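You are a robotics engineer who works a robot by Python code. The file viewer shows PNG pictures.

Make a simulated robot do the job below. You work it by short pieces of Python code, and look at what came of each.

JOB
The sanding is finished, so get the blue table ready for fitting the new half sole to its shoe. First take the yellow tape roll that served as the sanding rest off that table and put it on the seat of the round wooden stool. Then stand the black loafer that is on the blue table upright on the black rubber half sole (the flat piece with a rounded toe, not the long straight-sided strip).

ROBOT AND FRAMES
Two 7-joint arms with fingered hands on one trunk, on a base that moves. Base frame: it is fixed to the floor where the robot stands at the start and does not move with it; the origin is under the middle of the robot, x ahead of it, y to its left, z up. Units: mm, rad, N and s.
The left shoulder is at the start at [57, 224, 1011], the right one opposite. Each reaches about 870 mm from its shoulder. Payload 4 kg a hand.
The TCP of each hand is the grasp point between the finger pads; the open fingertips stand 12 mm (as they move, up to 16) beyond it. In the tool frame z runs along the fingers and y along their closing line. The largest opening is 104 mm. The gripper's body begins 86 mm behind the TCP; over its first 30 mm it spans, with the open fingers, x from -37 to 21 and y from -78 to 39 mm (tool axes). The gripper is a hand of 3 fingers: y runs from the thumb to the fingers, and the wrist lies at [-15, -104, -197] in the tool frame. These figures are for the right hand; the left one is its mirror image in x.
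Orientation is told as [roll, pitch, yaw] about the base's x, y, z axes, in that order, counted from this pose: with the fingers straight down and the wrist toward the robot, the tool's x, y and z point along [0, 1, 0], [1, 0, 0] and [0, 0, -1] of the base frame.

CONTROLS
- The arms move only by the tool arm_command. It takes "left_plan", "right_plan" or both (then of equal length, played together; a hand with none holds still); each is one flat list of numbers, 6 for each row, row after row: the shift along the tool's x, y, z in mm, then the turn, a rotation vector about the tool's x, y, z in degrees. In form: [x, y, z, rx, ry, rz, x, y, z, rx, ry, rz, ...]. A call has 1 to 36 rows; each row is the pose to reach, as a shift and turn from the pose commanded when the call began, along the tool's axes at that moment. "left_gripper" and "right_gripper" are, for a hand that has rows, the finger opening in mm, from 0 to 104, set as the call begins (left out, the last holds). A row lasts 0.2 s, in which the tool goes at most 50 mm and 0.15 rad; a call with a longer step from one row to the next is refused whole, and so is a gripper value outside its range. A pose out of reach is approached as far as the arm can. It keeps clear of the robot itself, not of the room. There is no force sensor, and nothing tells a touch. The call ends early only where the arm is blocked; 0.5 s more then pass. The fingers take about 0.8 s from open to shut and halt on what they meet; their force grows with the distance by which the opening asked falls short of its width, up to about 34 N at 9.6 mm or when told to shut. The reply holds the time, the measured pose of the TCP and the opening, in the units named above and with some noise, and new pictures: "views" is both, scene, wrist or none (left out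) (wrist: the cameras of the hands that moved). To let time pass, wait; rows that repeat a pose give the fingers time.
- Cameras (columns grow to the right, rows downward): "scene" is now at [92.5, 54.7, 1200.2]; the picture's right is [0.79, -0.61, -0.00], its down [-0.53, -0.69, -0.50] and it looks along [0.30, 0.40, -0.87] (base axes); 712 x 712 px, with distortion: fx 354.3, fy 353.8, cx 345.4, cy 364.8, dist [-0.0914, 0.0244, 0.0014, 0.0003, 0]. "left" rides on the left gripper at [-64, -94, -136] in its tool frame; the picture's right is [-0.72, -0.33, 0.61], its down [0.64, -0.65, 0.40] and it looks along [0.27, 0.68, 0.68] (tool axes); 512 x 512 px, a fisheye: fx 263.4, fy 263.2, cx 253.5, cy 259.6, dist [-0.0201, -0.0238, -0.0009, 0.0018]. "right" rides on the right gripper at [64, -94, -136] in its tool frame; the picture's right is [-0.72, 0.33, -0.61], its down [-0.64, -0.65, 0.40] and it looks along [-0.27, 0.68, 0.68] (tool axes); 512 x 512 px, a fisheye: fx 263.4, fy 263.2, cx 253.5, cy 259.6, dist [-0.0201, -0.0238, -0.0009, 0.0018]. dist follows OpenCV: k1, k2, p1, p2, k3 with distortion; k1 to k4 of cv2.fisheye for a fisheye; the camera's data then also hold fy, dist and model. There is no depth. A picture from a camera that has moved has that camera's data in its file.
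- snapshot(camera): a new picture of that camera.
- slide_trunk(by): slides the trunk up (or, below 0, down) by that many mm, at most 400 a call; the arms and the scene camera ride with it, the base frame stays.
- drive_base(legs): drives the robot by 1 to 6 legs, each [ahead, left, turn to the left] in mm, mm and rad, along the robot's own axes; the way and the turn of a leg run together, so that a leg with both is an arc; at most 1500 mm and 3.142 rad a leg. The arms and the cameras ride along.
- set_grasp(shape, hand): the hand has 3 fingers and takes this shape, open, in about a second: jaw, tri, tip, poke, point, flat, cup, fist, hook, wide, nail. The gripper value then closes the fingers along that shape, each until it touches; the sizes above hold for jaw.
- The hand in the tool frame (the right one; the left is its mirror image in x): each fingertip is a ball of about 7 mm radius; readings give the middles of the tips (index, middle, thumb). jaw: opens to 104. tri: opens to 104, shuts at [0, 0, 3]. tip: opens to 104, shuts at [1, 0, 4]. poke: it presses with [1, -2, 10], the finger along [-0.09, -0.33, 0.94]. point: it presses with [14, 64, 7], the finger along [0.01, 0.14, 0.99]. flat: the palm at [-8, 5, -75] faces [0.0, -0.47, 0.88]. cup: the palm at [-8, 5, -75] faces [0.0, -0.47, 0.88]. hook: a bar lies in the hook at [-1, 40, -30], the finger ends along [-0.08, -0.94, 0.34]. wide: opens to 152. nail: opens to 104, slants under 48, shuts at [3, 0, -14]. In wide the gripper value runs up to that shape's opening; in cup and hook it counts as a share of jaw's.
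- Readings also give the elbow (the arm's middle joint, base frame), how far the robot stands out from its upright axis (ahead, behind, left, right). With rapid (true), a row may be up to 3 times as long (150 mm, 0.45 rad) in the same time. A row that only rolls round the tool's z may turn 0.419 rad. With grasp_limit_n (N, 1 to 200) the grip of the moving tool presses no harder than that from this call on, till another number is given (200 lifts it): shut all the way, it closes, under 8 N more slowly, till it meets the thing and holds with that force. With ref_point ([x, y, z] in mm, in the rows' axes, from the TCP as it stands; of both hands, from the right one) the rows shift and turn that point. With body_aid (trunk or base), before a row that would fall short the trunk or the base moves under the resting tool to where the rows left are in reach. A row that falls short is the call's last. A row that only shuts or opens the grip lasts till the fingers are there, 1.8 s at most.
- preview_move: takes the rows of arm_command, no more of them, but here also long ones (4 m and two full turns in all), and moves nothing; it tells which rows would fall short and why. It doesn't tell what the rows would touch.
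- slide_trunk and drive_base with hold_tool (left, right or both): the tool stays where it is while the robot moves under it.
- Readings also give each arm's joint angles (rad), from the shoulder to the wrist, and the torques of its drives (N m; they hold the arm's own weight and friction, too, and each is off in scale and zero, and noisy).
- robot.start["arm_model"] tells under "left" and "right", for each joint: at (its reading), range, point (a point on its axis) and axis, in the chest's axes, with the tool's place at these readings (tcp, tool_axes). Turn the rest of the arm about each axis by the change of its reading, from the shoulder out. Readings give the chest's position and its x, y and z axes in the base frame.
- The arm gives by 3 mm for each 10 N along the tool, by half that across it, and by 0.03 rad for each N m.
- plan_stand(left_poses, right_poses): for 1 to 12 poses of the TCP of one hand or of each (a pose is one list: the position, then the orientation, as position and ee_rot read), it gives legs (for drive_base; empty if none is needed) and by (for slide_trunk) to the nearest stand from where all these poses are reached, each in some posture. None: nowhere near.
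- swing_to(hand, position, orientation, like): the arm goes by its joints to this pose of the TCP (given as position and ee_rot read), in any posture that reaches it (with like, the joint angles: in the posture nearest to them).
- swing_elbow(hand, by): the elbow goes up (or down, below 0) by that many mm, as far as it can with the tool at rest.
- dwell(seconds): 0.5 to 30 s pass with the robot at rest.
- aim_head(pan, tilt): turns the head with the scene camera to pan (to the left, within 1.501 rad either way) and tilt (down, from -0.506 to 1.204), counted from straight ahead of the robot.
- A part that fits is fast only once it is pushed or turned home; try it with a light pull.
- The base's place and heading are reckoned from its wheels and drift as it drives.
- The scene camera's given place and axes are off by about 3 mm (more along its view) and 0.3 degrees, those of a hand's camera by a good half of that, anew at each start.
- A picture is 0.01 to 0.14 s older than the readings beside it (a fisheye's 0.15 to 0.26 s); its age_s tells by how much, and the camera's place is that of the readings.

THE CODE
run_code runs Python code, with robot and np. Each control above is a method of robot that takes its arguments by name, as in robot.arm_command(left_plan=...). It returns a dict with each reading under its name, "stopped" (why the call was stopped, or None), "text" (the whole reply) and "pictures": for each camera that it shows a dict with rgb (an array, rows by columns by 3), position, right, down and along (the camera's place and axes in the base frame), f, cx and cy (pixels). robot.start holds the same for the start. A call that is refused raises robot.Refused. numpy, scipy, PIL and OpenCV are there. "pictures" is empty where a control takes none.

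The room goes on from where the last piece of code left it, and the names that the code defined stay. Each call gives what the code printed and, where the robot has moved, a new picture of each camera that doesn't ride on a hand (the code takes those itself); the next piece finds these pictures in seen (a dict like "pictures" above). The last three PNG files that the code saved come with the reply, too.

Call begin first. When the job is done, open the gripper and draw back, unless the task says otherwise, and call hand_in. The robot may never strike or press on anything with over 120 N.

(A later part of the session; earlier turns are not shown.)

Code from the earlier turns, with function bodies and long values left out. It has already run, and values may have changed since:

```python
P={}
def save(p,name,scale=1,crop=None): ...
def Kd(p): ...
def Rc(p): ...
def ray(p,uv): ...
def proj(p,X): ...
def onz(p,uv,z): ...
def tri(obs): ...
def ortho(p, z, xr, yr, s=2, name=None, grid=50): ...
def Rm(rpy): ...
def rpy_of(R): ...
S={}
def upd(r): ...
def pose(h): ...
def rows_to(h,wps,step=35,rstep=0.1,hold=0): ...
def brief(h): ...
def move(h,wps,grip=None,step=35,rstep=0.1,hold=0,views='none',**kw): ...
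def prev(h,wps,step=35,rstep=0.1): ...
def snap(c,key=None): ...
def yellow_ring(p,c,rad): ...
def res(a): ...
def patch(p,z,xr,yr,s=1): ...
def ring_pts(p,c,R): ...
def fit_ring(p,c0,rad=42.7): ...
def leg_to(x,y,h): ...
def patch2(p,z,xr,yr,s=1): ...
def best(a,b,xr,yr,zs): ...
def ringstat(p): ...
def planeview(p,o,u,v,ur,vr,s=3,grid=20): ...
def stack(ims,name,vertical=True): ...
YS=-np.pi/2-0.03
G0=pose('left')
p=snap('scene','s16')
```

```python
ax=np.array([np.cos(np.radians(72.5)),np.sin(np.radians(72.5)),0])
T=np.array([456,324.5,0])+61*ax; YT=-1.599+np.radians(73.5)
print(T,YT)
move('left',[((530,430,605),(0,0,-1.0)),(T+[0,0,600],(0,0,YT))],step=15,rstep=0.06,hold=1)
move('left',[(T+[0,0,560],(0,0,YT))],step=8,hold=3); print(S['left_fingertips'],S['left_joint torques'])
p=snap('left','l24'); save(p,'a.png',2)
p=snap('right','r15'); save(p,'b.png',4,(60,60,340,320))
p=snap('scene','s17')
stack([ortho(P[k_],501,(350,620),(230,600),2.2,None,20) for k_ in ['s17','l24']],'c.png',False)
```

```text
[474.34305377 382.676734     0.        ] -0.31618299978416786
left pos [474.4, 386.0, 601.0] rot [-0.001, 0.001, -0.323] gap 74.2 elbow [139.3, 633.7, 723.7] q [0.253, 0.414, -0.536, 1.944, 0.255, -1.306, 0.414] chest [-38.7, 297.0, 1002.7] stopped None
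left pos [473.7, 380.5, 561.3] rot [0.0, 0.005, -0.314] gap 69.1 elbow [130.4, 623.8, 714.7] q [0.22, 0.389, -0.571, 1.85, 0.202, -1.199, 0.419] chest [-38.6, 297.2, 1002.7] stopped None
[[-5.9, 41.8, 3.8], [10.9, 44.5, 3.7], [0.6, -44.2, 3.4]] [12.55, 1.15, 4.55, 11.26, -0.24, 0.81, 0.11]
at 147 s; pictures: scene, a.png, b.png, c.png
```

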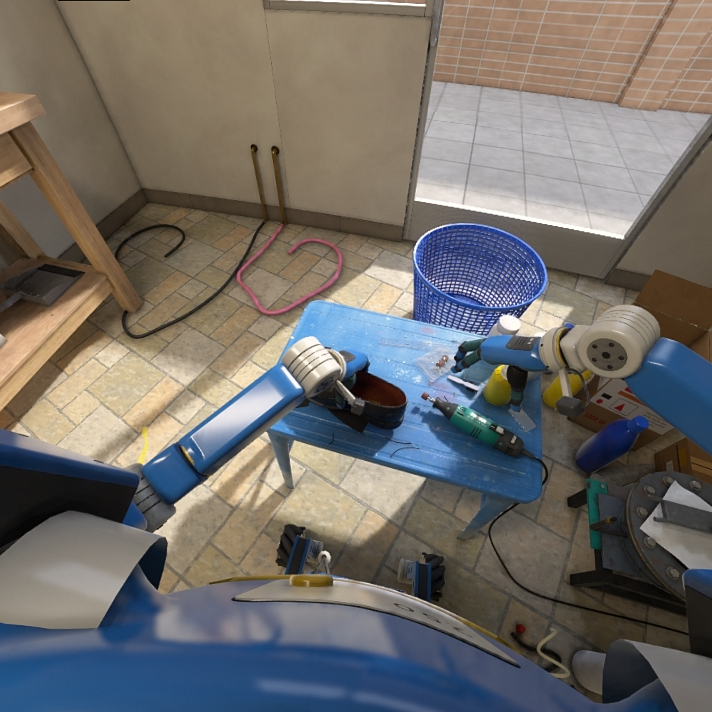

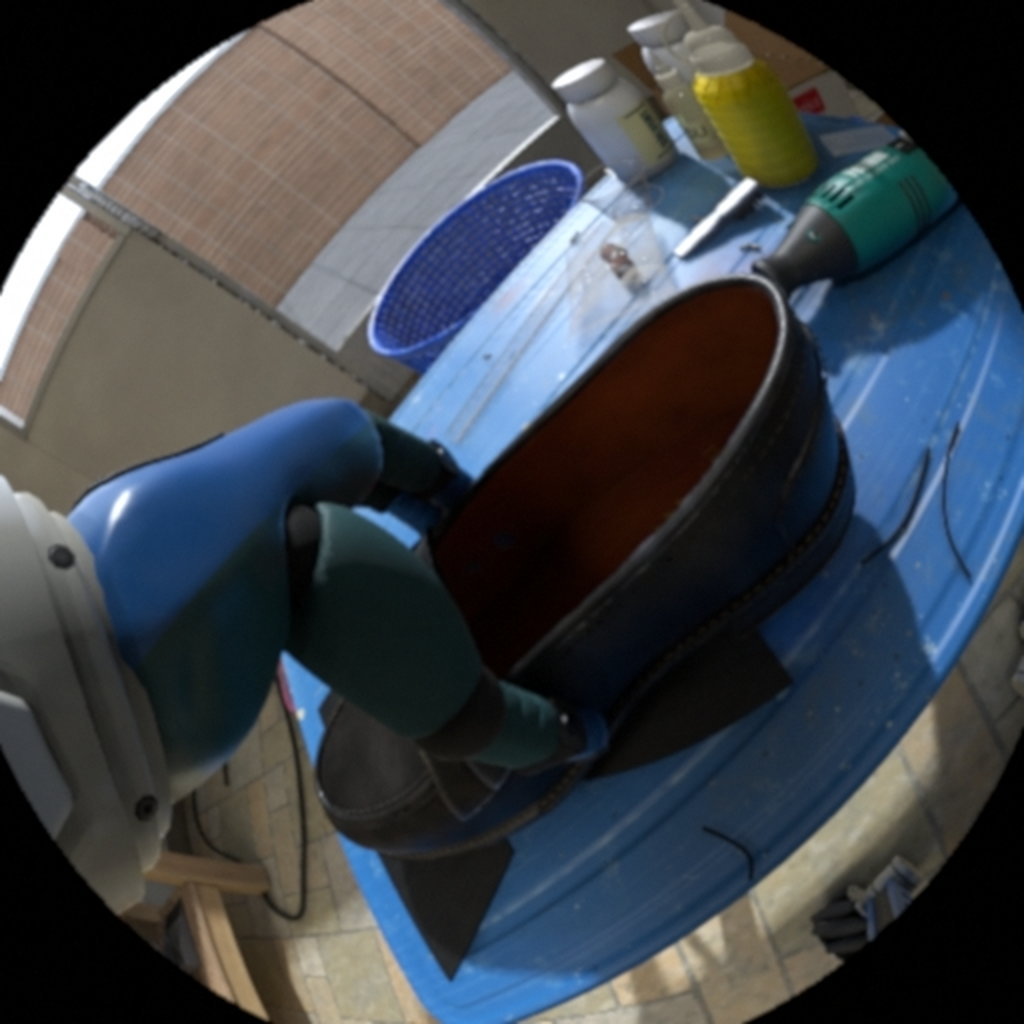

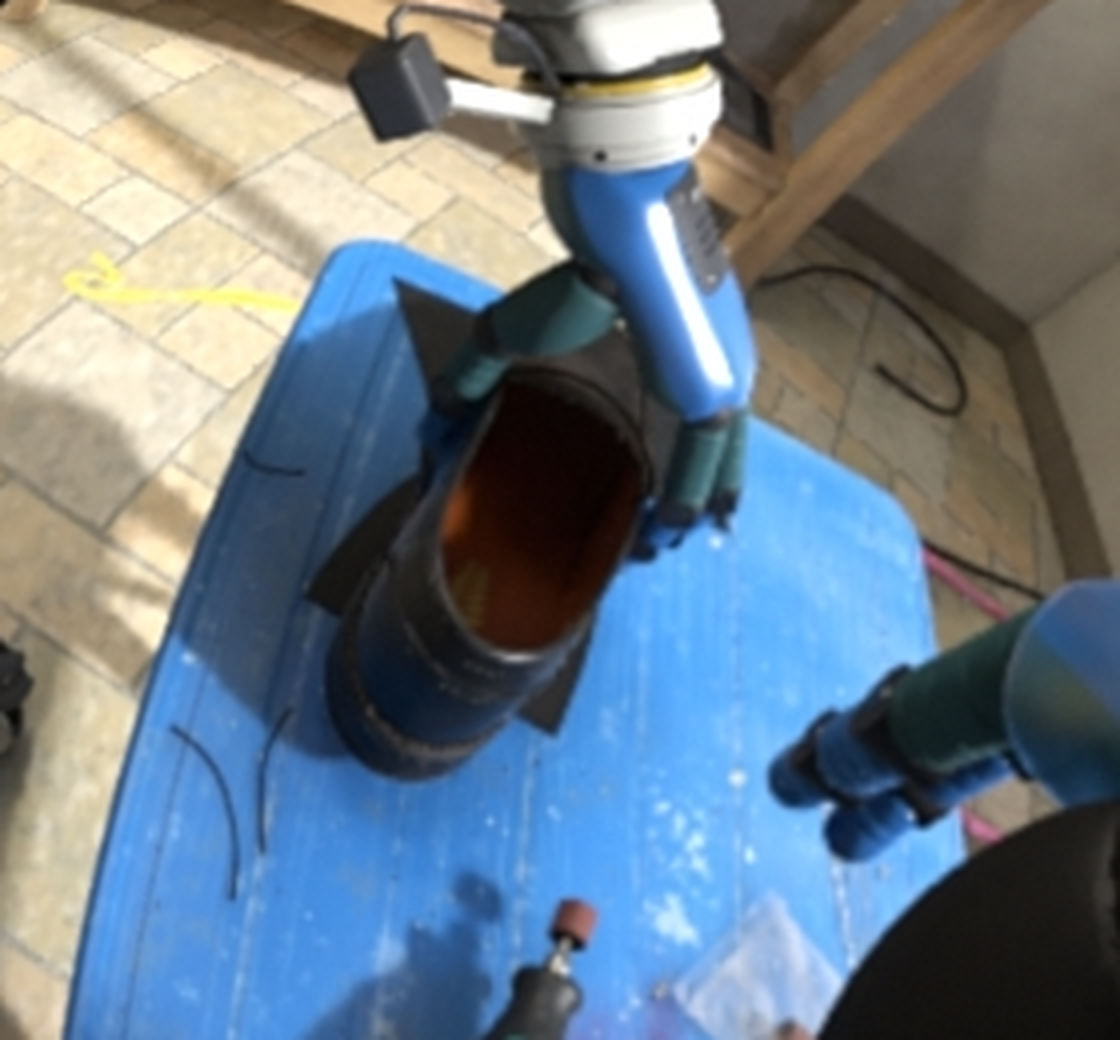

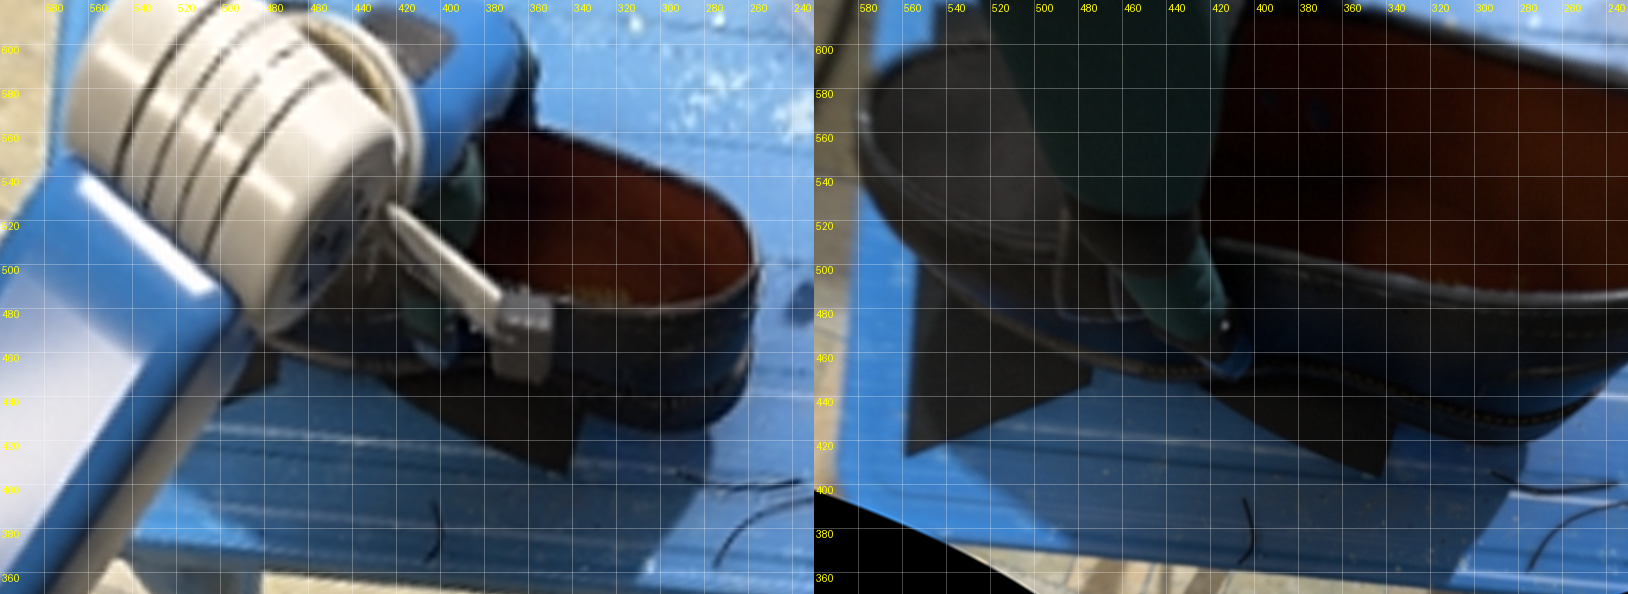

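```python
T=np.array([476,384,0.])
for z in [548,544,541.5,539.5]:
    move('left',[(T+[0,0,z],(0,0,YT))],step=4,hold=2); print(S['left_joint torques'])
p=snap('left','l25'); save(p,'a.png',2)
p=snap('right','r16'); save(p,'b.png',4,(60,60,340,320))
```

```text
left pos [475.6, 383.1, 548.2] rot [-0.002, -0.008, -0.315] gap 69.3 elbow [122.9, 627.3, 713.9] q [0.209, 0.389, -0.572, 1.815, 0.197, -1.145, 0.412] chest [-38.6, 297.2, 1002.7] stopped None
[11.85, 0.89, 4.6, 11.46, -0.21, 0.79, 0.13]
left pos [475.6, 383.8, 542.6] rot [0.005, -0.002, -0.315] gap 69.3 elbow [124.4, 624.7, 712.8] q [0.209, 0.387, -0.576, 1.803, 0.192, -1.14, 0.41] chest [-38.6, 297.2, 1002.7] stopped None
[11.73, 1.74, 4.54, 11.57, -0.22, 0.85, 0.13]
left pos [478.1, 384.4, 541.0] rot [-0.007, 0.004, -0.322] gap 69.3 elbow [125.4, 625.6, 716.5] q [0.215, 0.391, -0.572, 1.794, 0.216, -1.133, 0.4] chest [-38.6, 297.2, 1002.7] stopped None
[11.82, 0.7, 4.2, 11.1, -0.24, 0.89, 0.15]
left pos [474.2, 384.5, 541.1] rot [0.006, -0.002, -0.311] gap 69.3 elbow [123.9, 624.1, 714.7] q [0.204, 0.386, -0.579, 1.799, 0.185, -1.136, 0.412] chest [-38.8, 297.3, 1002.7] stopped None
[11.47, 0.31, 3.4, 10.13, -0.03, 0.55, 0.14]
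at 151 s; pictures: scene, a.png, b.png
```

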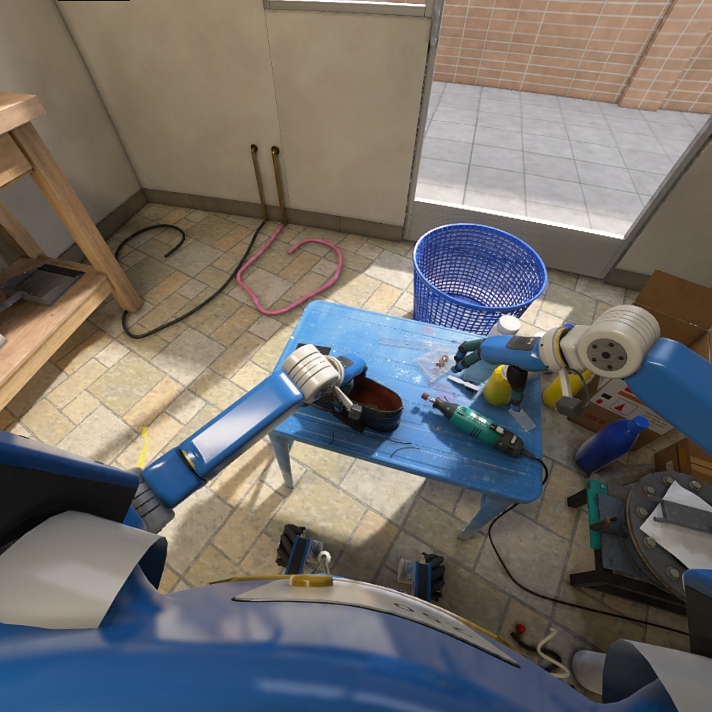

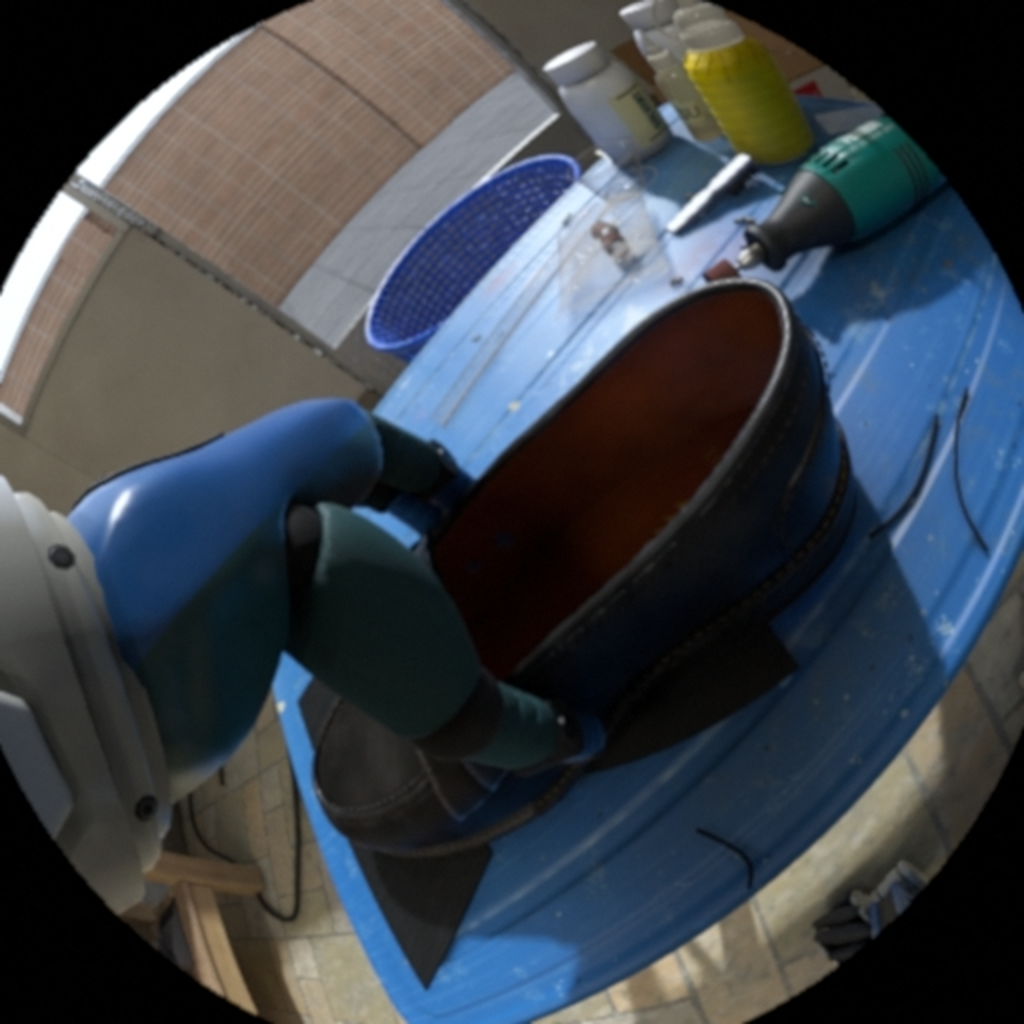

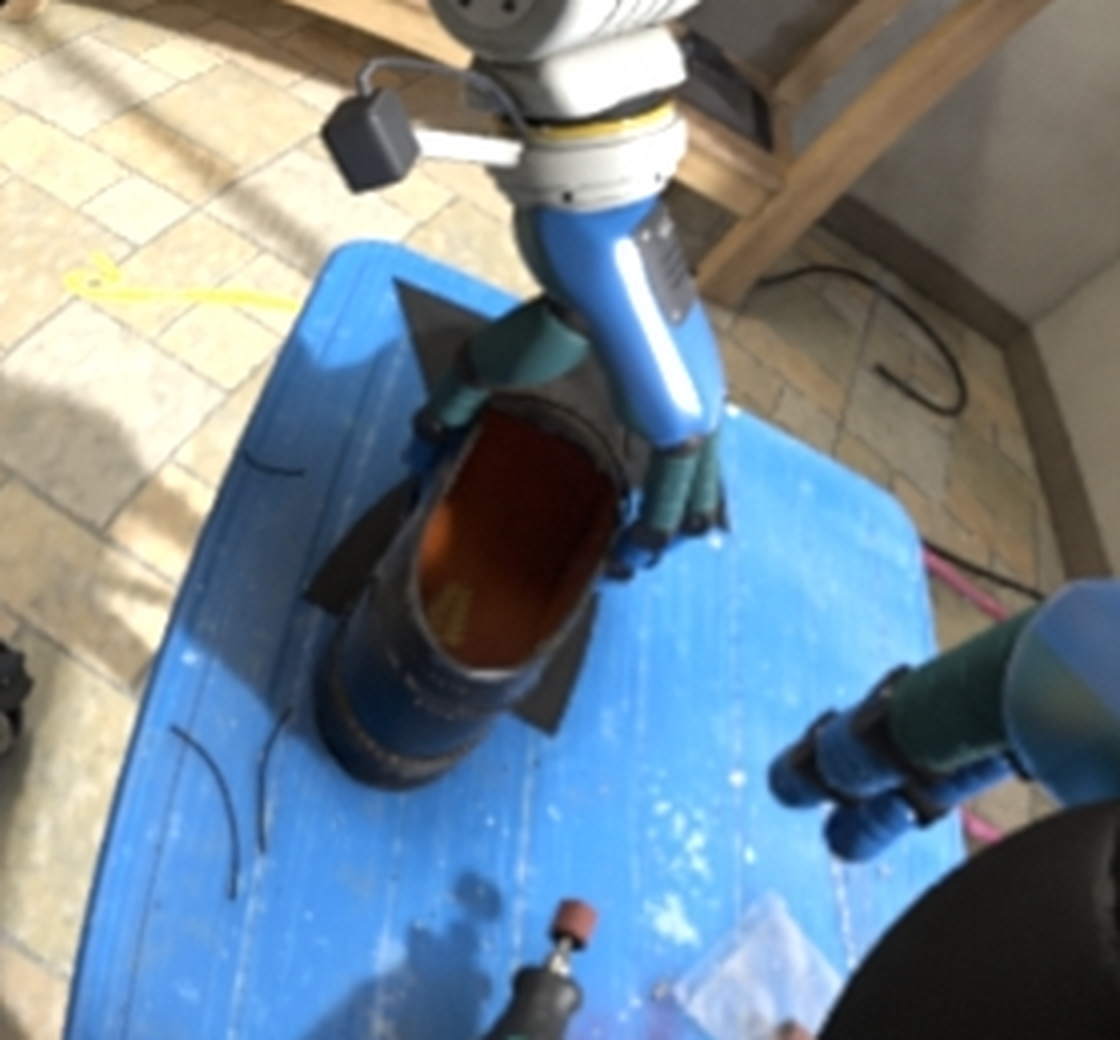

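```python
upd(robot.arm_command(left_plan=[0,0,0.5,0,0,0]*3,left_gripper=82)); brief('left')
upd(robot.arm_command(left_plan=[0,0,0,0,0,0]*3,left_gripper=104)); brief('left'); print(S['left_fingertips'])
p=snap('left','l26'); save(p,'a.png',2)
pp,RR=pose('left')
move('left',[(pp+[0,0,70],None)],step=10,hold=1)
move('left',[(pp+[0,0,130],None)],step=25,hold=2)
p=snap('left','l27'); save(p,'b.png',2)
p=snap('right','r17'); save(p,'c.png',4,(60,60,340,320))
```

```text
left pos [474.0, 384.3, 541.2] rot [0.008, -0.001, -0.314] gap 82.8 elbow [123.9, 624.1, 714.7] q [0.206, 0.386, -0.579, 1.799, 0.187, -1.138, 0.412] chest [-39.1, 297.1, 1002.7] stopped None
left pos [474.0, 384.4, 541.2] rot [0.008, -0.001, -0.314] gap 101.9 elbow [123.9, 624.1, 714.7] q [0.206, 0.386, -0.579, 1.799, 0.187, -1.138, 0.412] chest [-39.1, 297.1, 1002.7] stopped None
[[-5.5, 57.8, 3.1], [10.4, 59.2, 3.9], [-0.1, -60.3, 1.5]]
left pos [474.1, 385.1, 611.4] rot [0.008, -0.001, -0.314] gap 101.9 elbow [144.9, 630.9, 720.5] q [0.262, 0.405, -0.529, 1.96, 0.246, -1.339, 0.415] chest [-39.1, 297.1, 1002.7] stopped None
left pos [474.9, 384.5, 671.2] rot [0.008, -0.001, -0.314] gap 101.9 elbow [165.8, 628.0, 729.1] q [0.335, 0.408, -0.476, 2.063, 0.305, -1.51, 0.424] chest [-39.0, 297.2, 1002.7] stopped None
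at 157 s; pictures: scene, a.png, b.png, c.png
```

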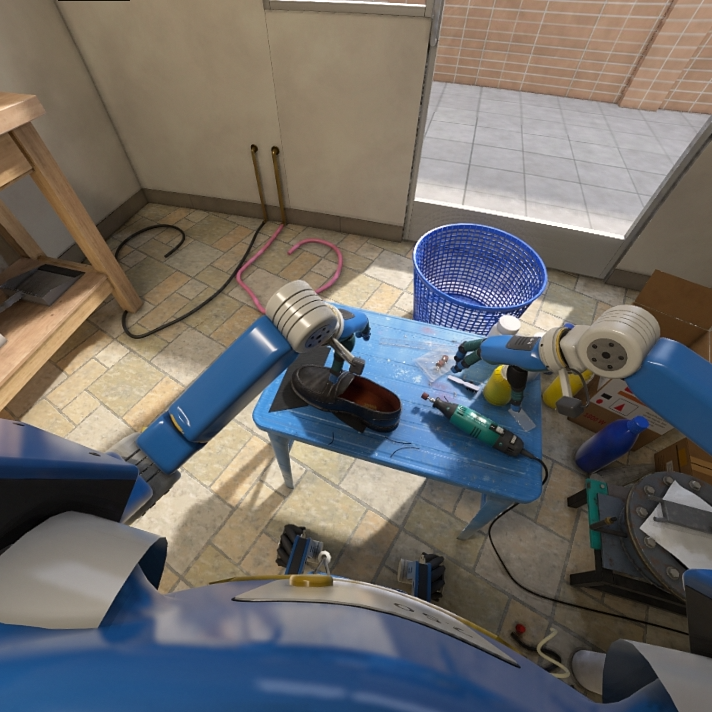

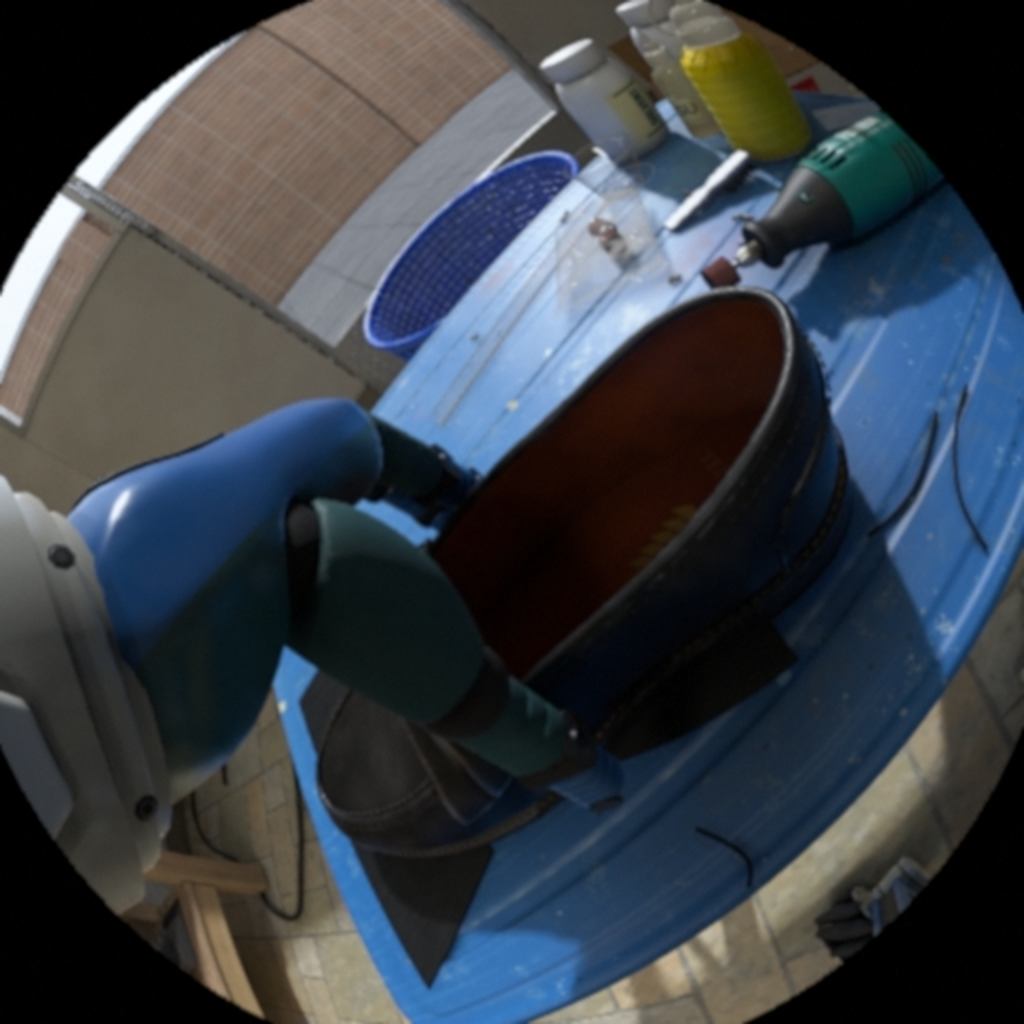

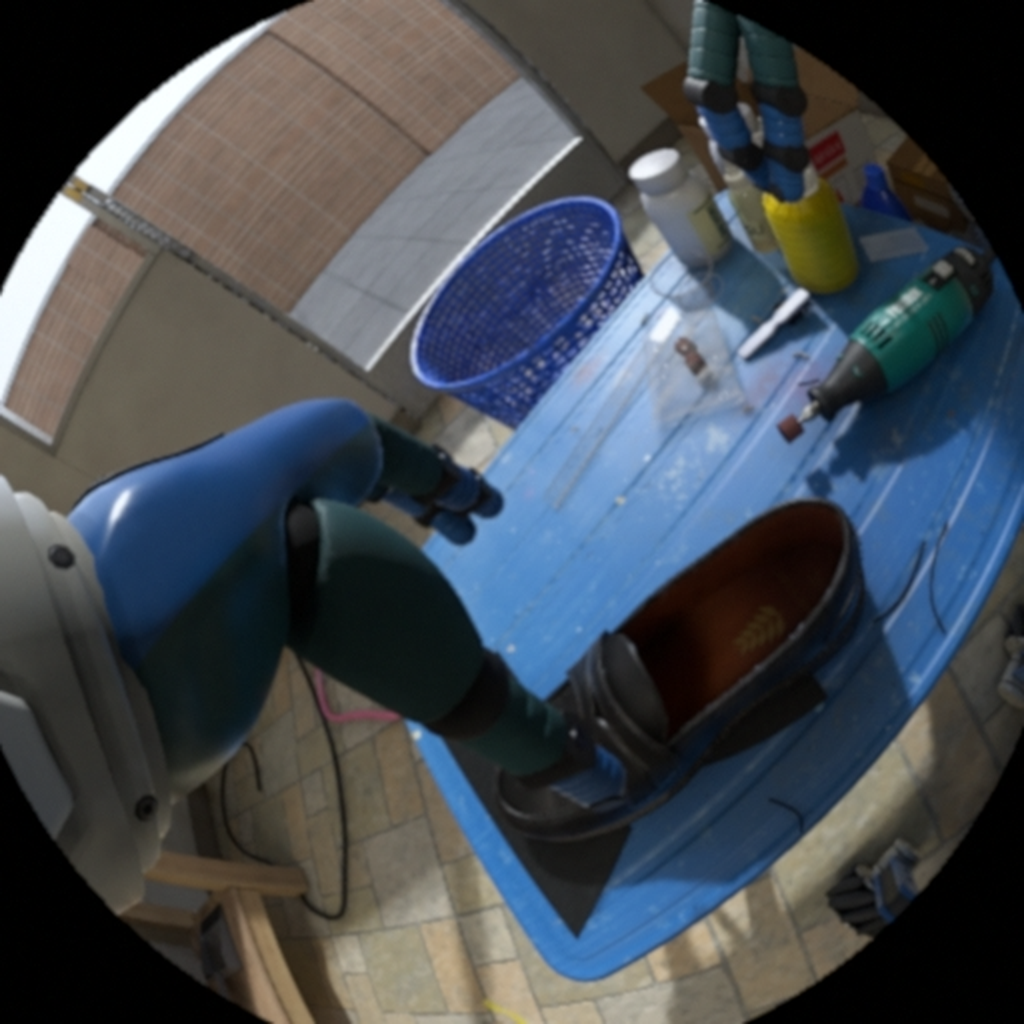

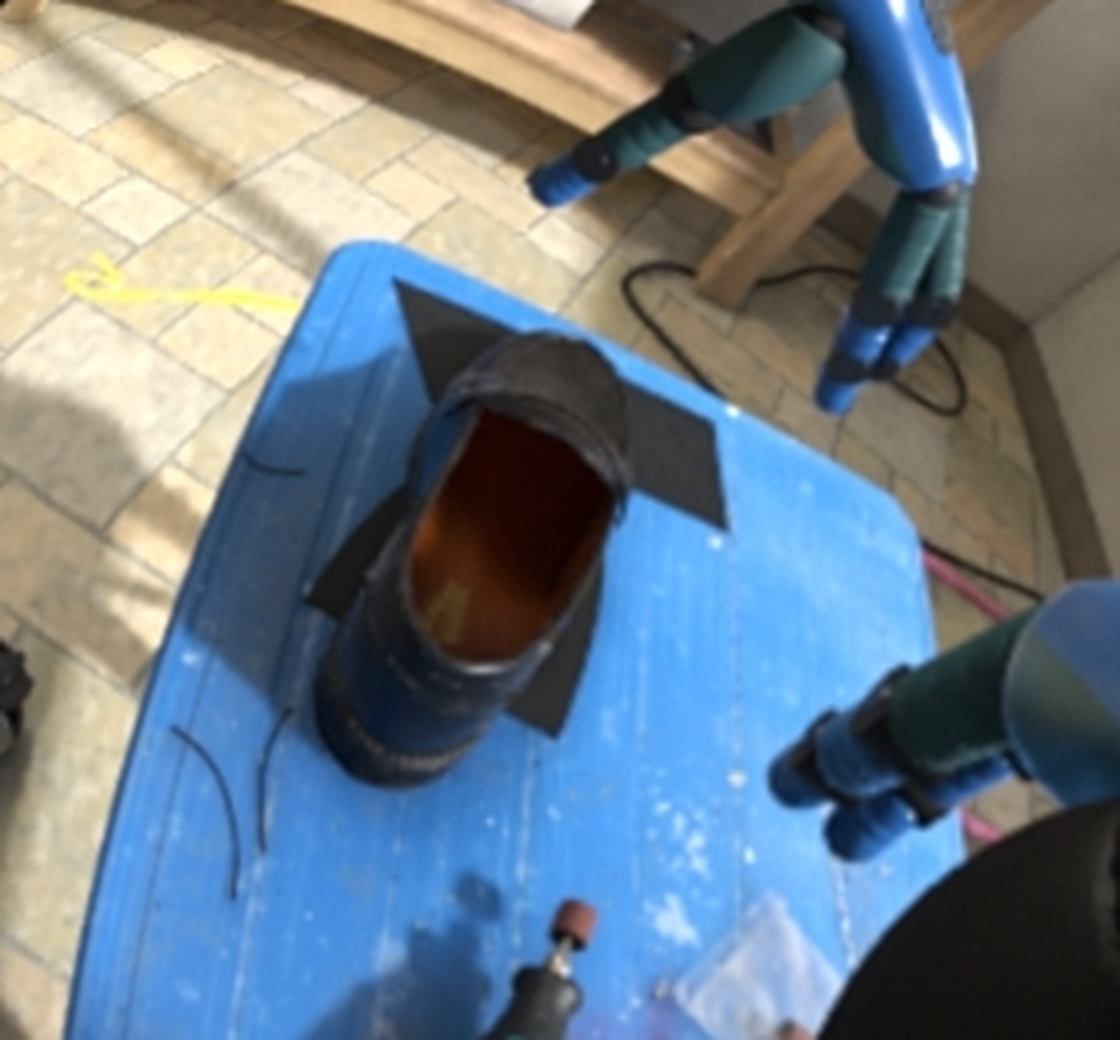

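```python
wp=[((400,500,680),(0,0,-0.2)),((330,500,590),(0,-0.3,-0.1))]
prev('left',wp)
move('left',wp,step=25,hold=3)
p=snap('left','l28'); save(p,'b.png',2)
p=snap('scene','s18')
nrm=np.array([ax[1],-ax[0],0]); o=np.array([458,325,0.])
stack([planeview(P['l28'],o-35*nrm,ax,(0,0,1),(-80,230),(475,600),3.5),planeview(P['l28'],o+[0,0,501],ax,-nrm,(-80,230),(-60,90),3.5)],'a.png')
ortho(P['s18'],501,(330,640),(200,600),2.4,'c.png',20)
```

```text
every row is in reach
left fingertips at the last pose, as now bent (base frame): [[386.0, 489.0, 602.0], [389.0, 505.0, 602.0], [274.0, 506.0, 569.0]]
left pos [330.1, 499.4, 589.4] rot [-0.002, -0.3, -0.098] gap 101.9 elbow [-123.1, 657.3, 752.1] q [-0.546, 0.504, -0.344, 2.347, -0.131, -0.764, 0.496] chest [-41.4, 298.3, 1004.0] stopped None
at 160 s; pictures: scene, b.png, a.png, c.png
```

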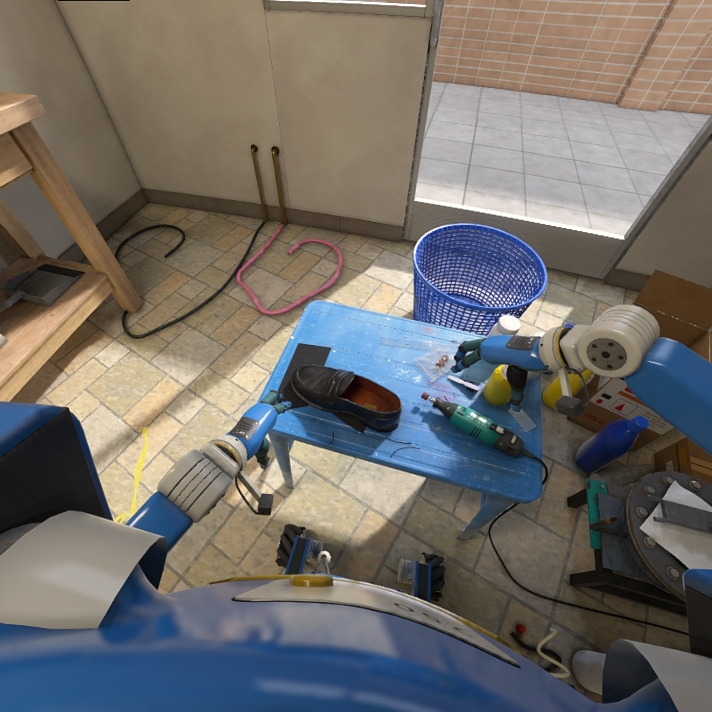

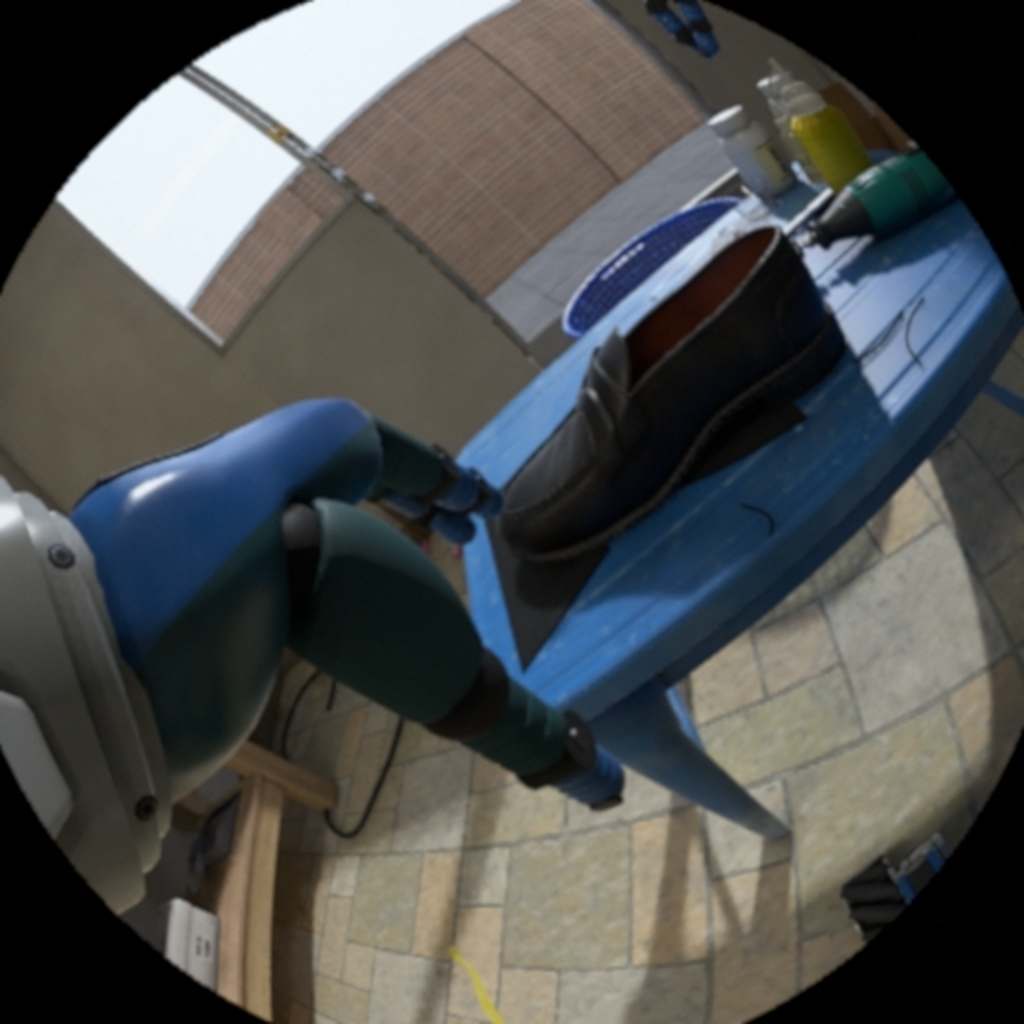

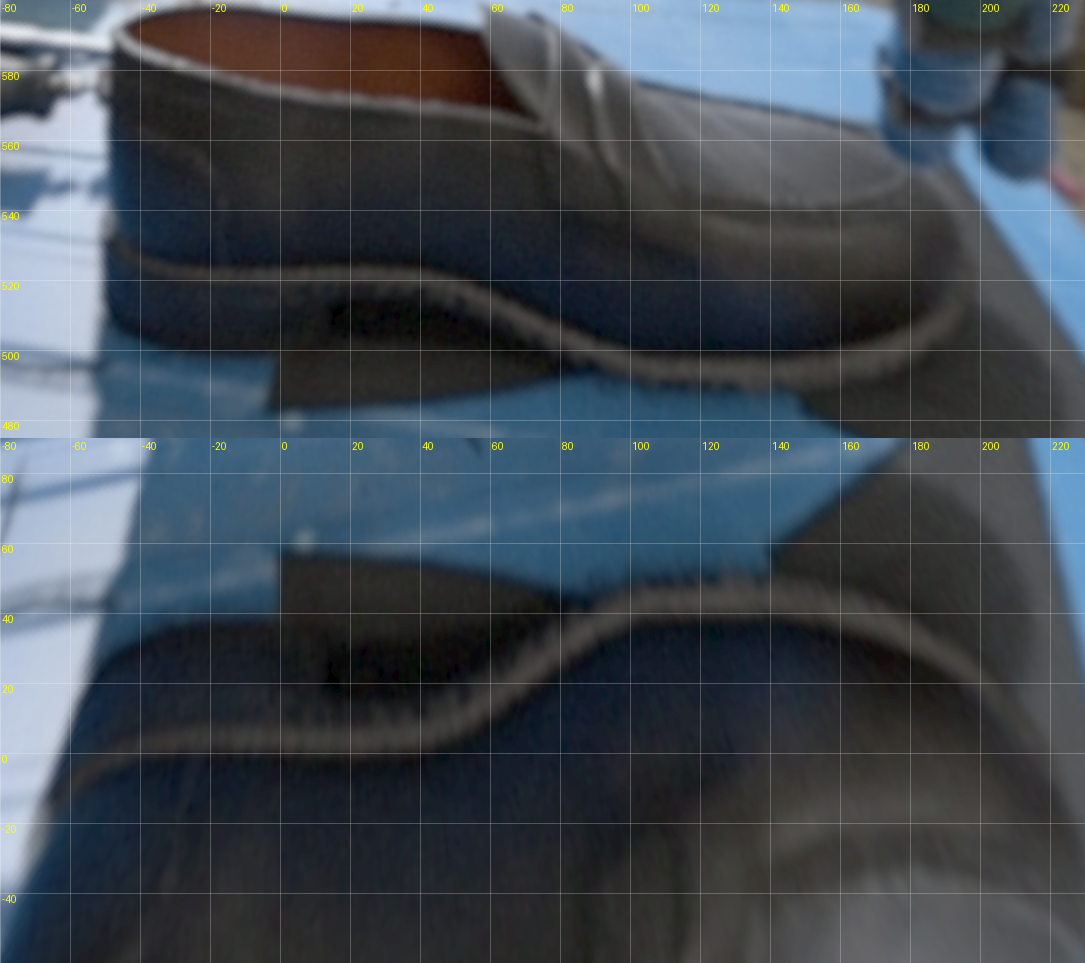

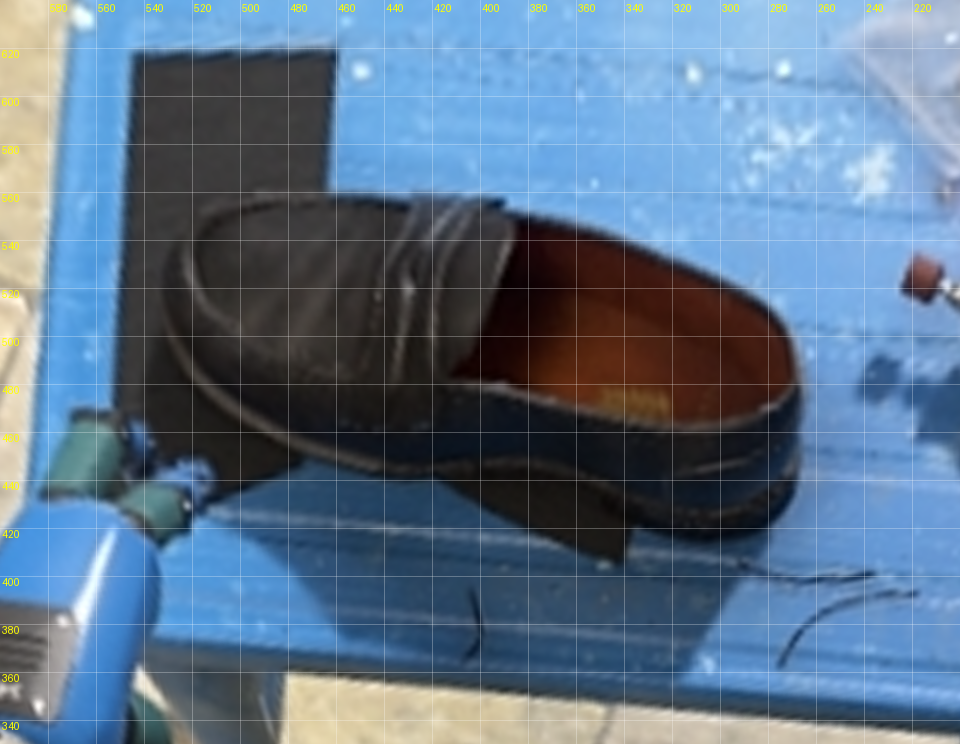

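```python
upd(robot.slide_trunk(by=200)); brief('left'); brief('right')
upd(robot.dwell(seconds=2))
p=snap('scene','s19')
stack([ortho(P['s1'],499,(300,780),(-100,600),1.3),ortho(P['s19'],499,(300,780),(-100,600),1.3)],'a.png')
```

```text
left pos [331.1, 500.0, 788.7] rot [-0.004, -0.3, -0.098] gap 101.9 elbow [-119.8, 660.7, 954.2] q [-0.543, 0.51, -0.349, 2.347, -0.136, -0.768, 0.508] chest [-40.6, 298.8, 1203.4] stopped None
right pos [442.8, 141.6, 890.8] rot [-0.001, 0.001, 1.003] gap 103.7 elbow [175.2, -188.9, 1081.8] q [0.518, 1.082, -0.681, 2.065, 1.234, -0.995, -0.127] chest [-40.6, 298.8, 1203.4] stopped None
at 165 s; pictures: scene, a.png
```

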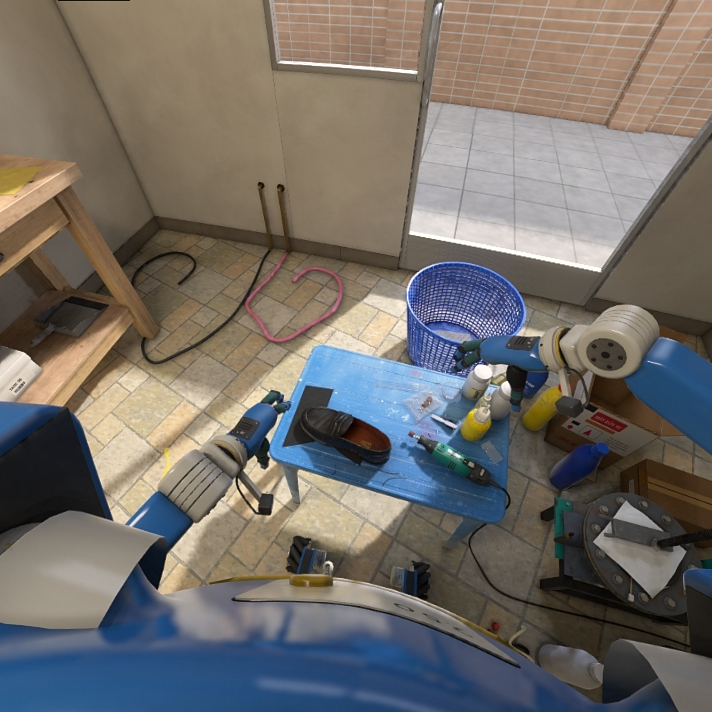

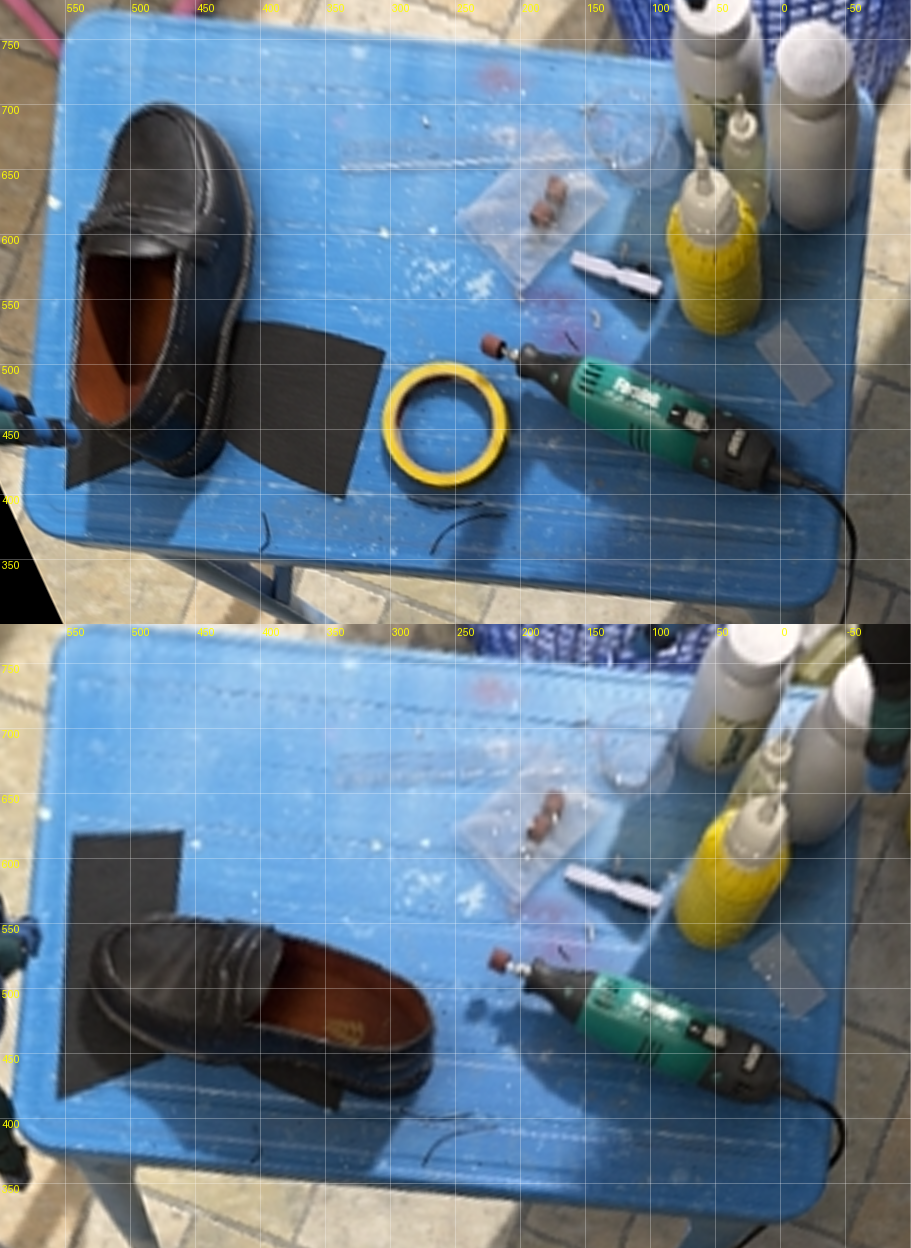

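Request:
hand_in()

```text
Handed in.
```

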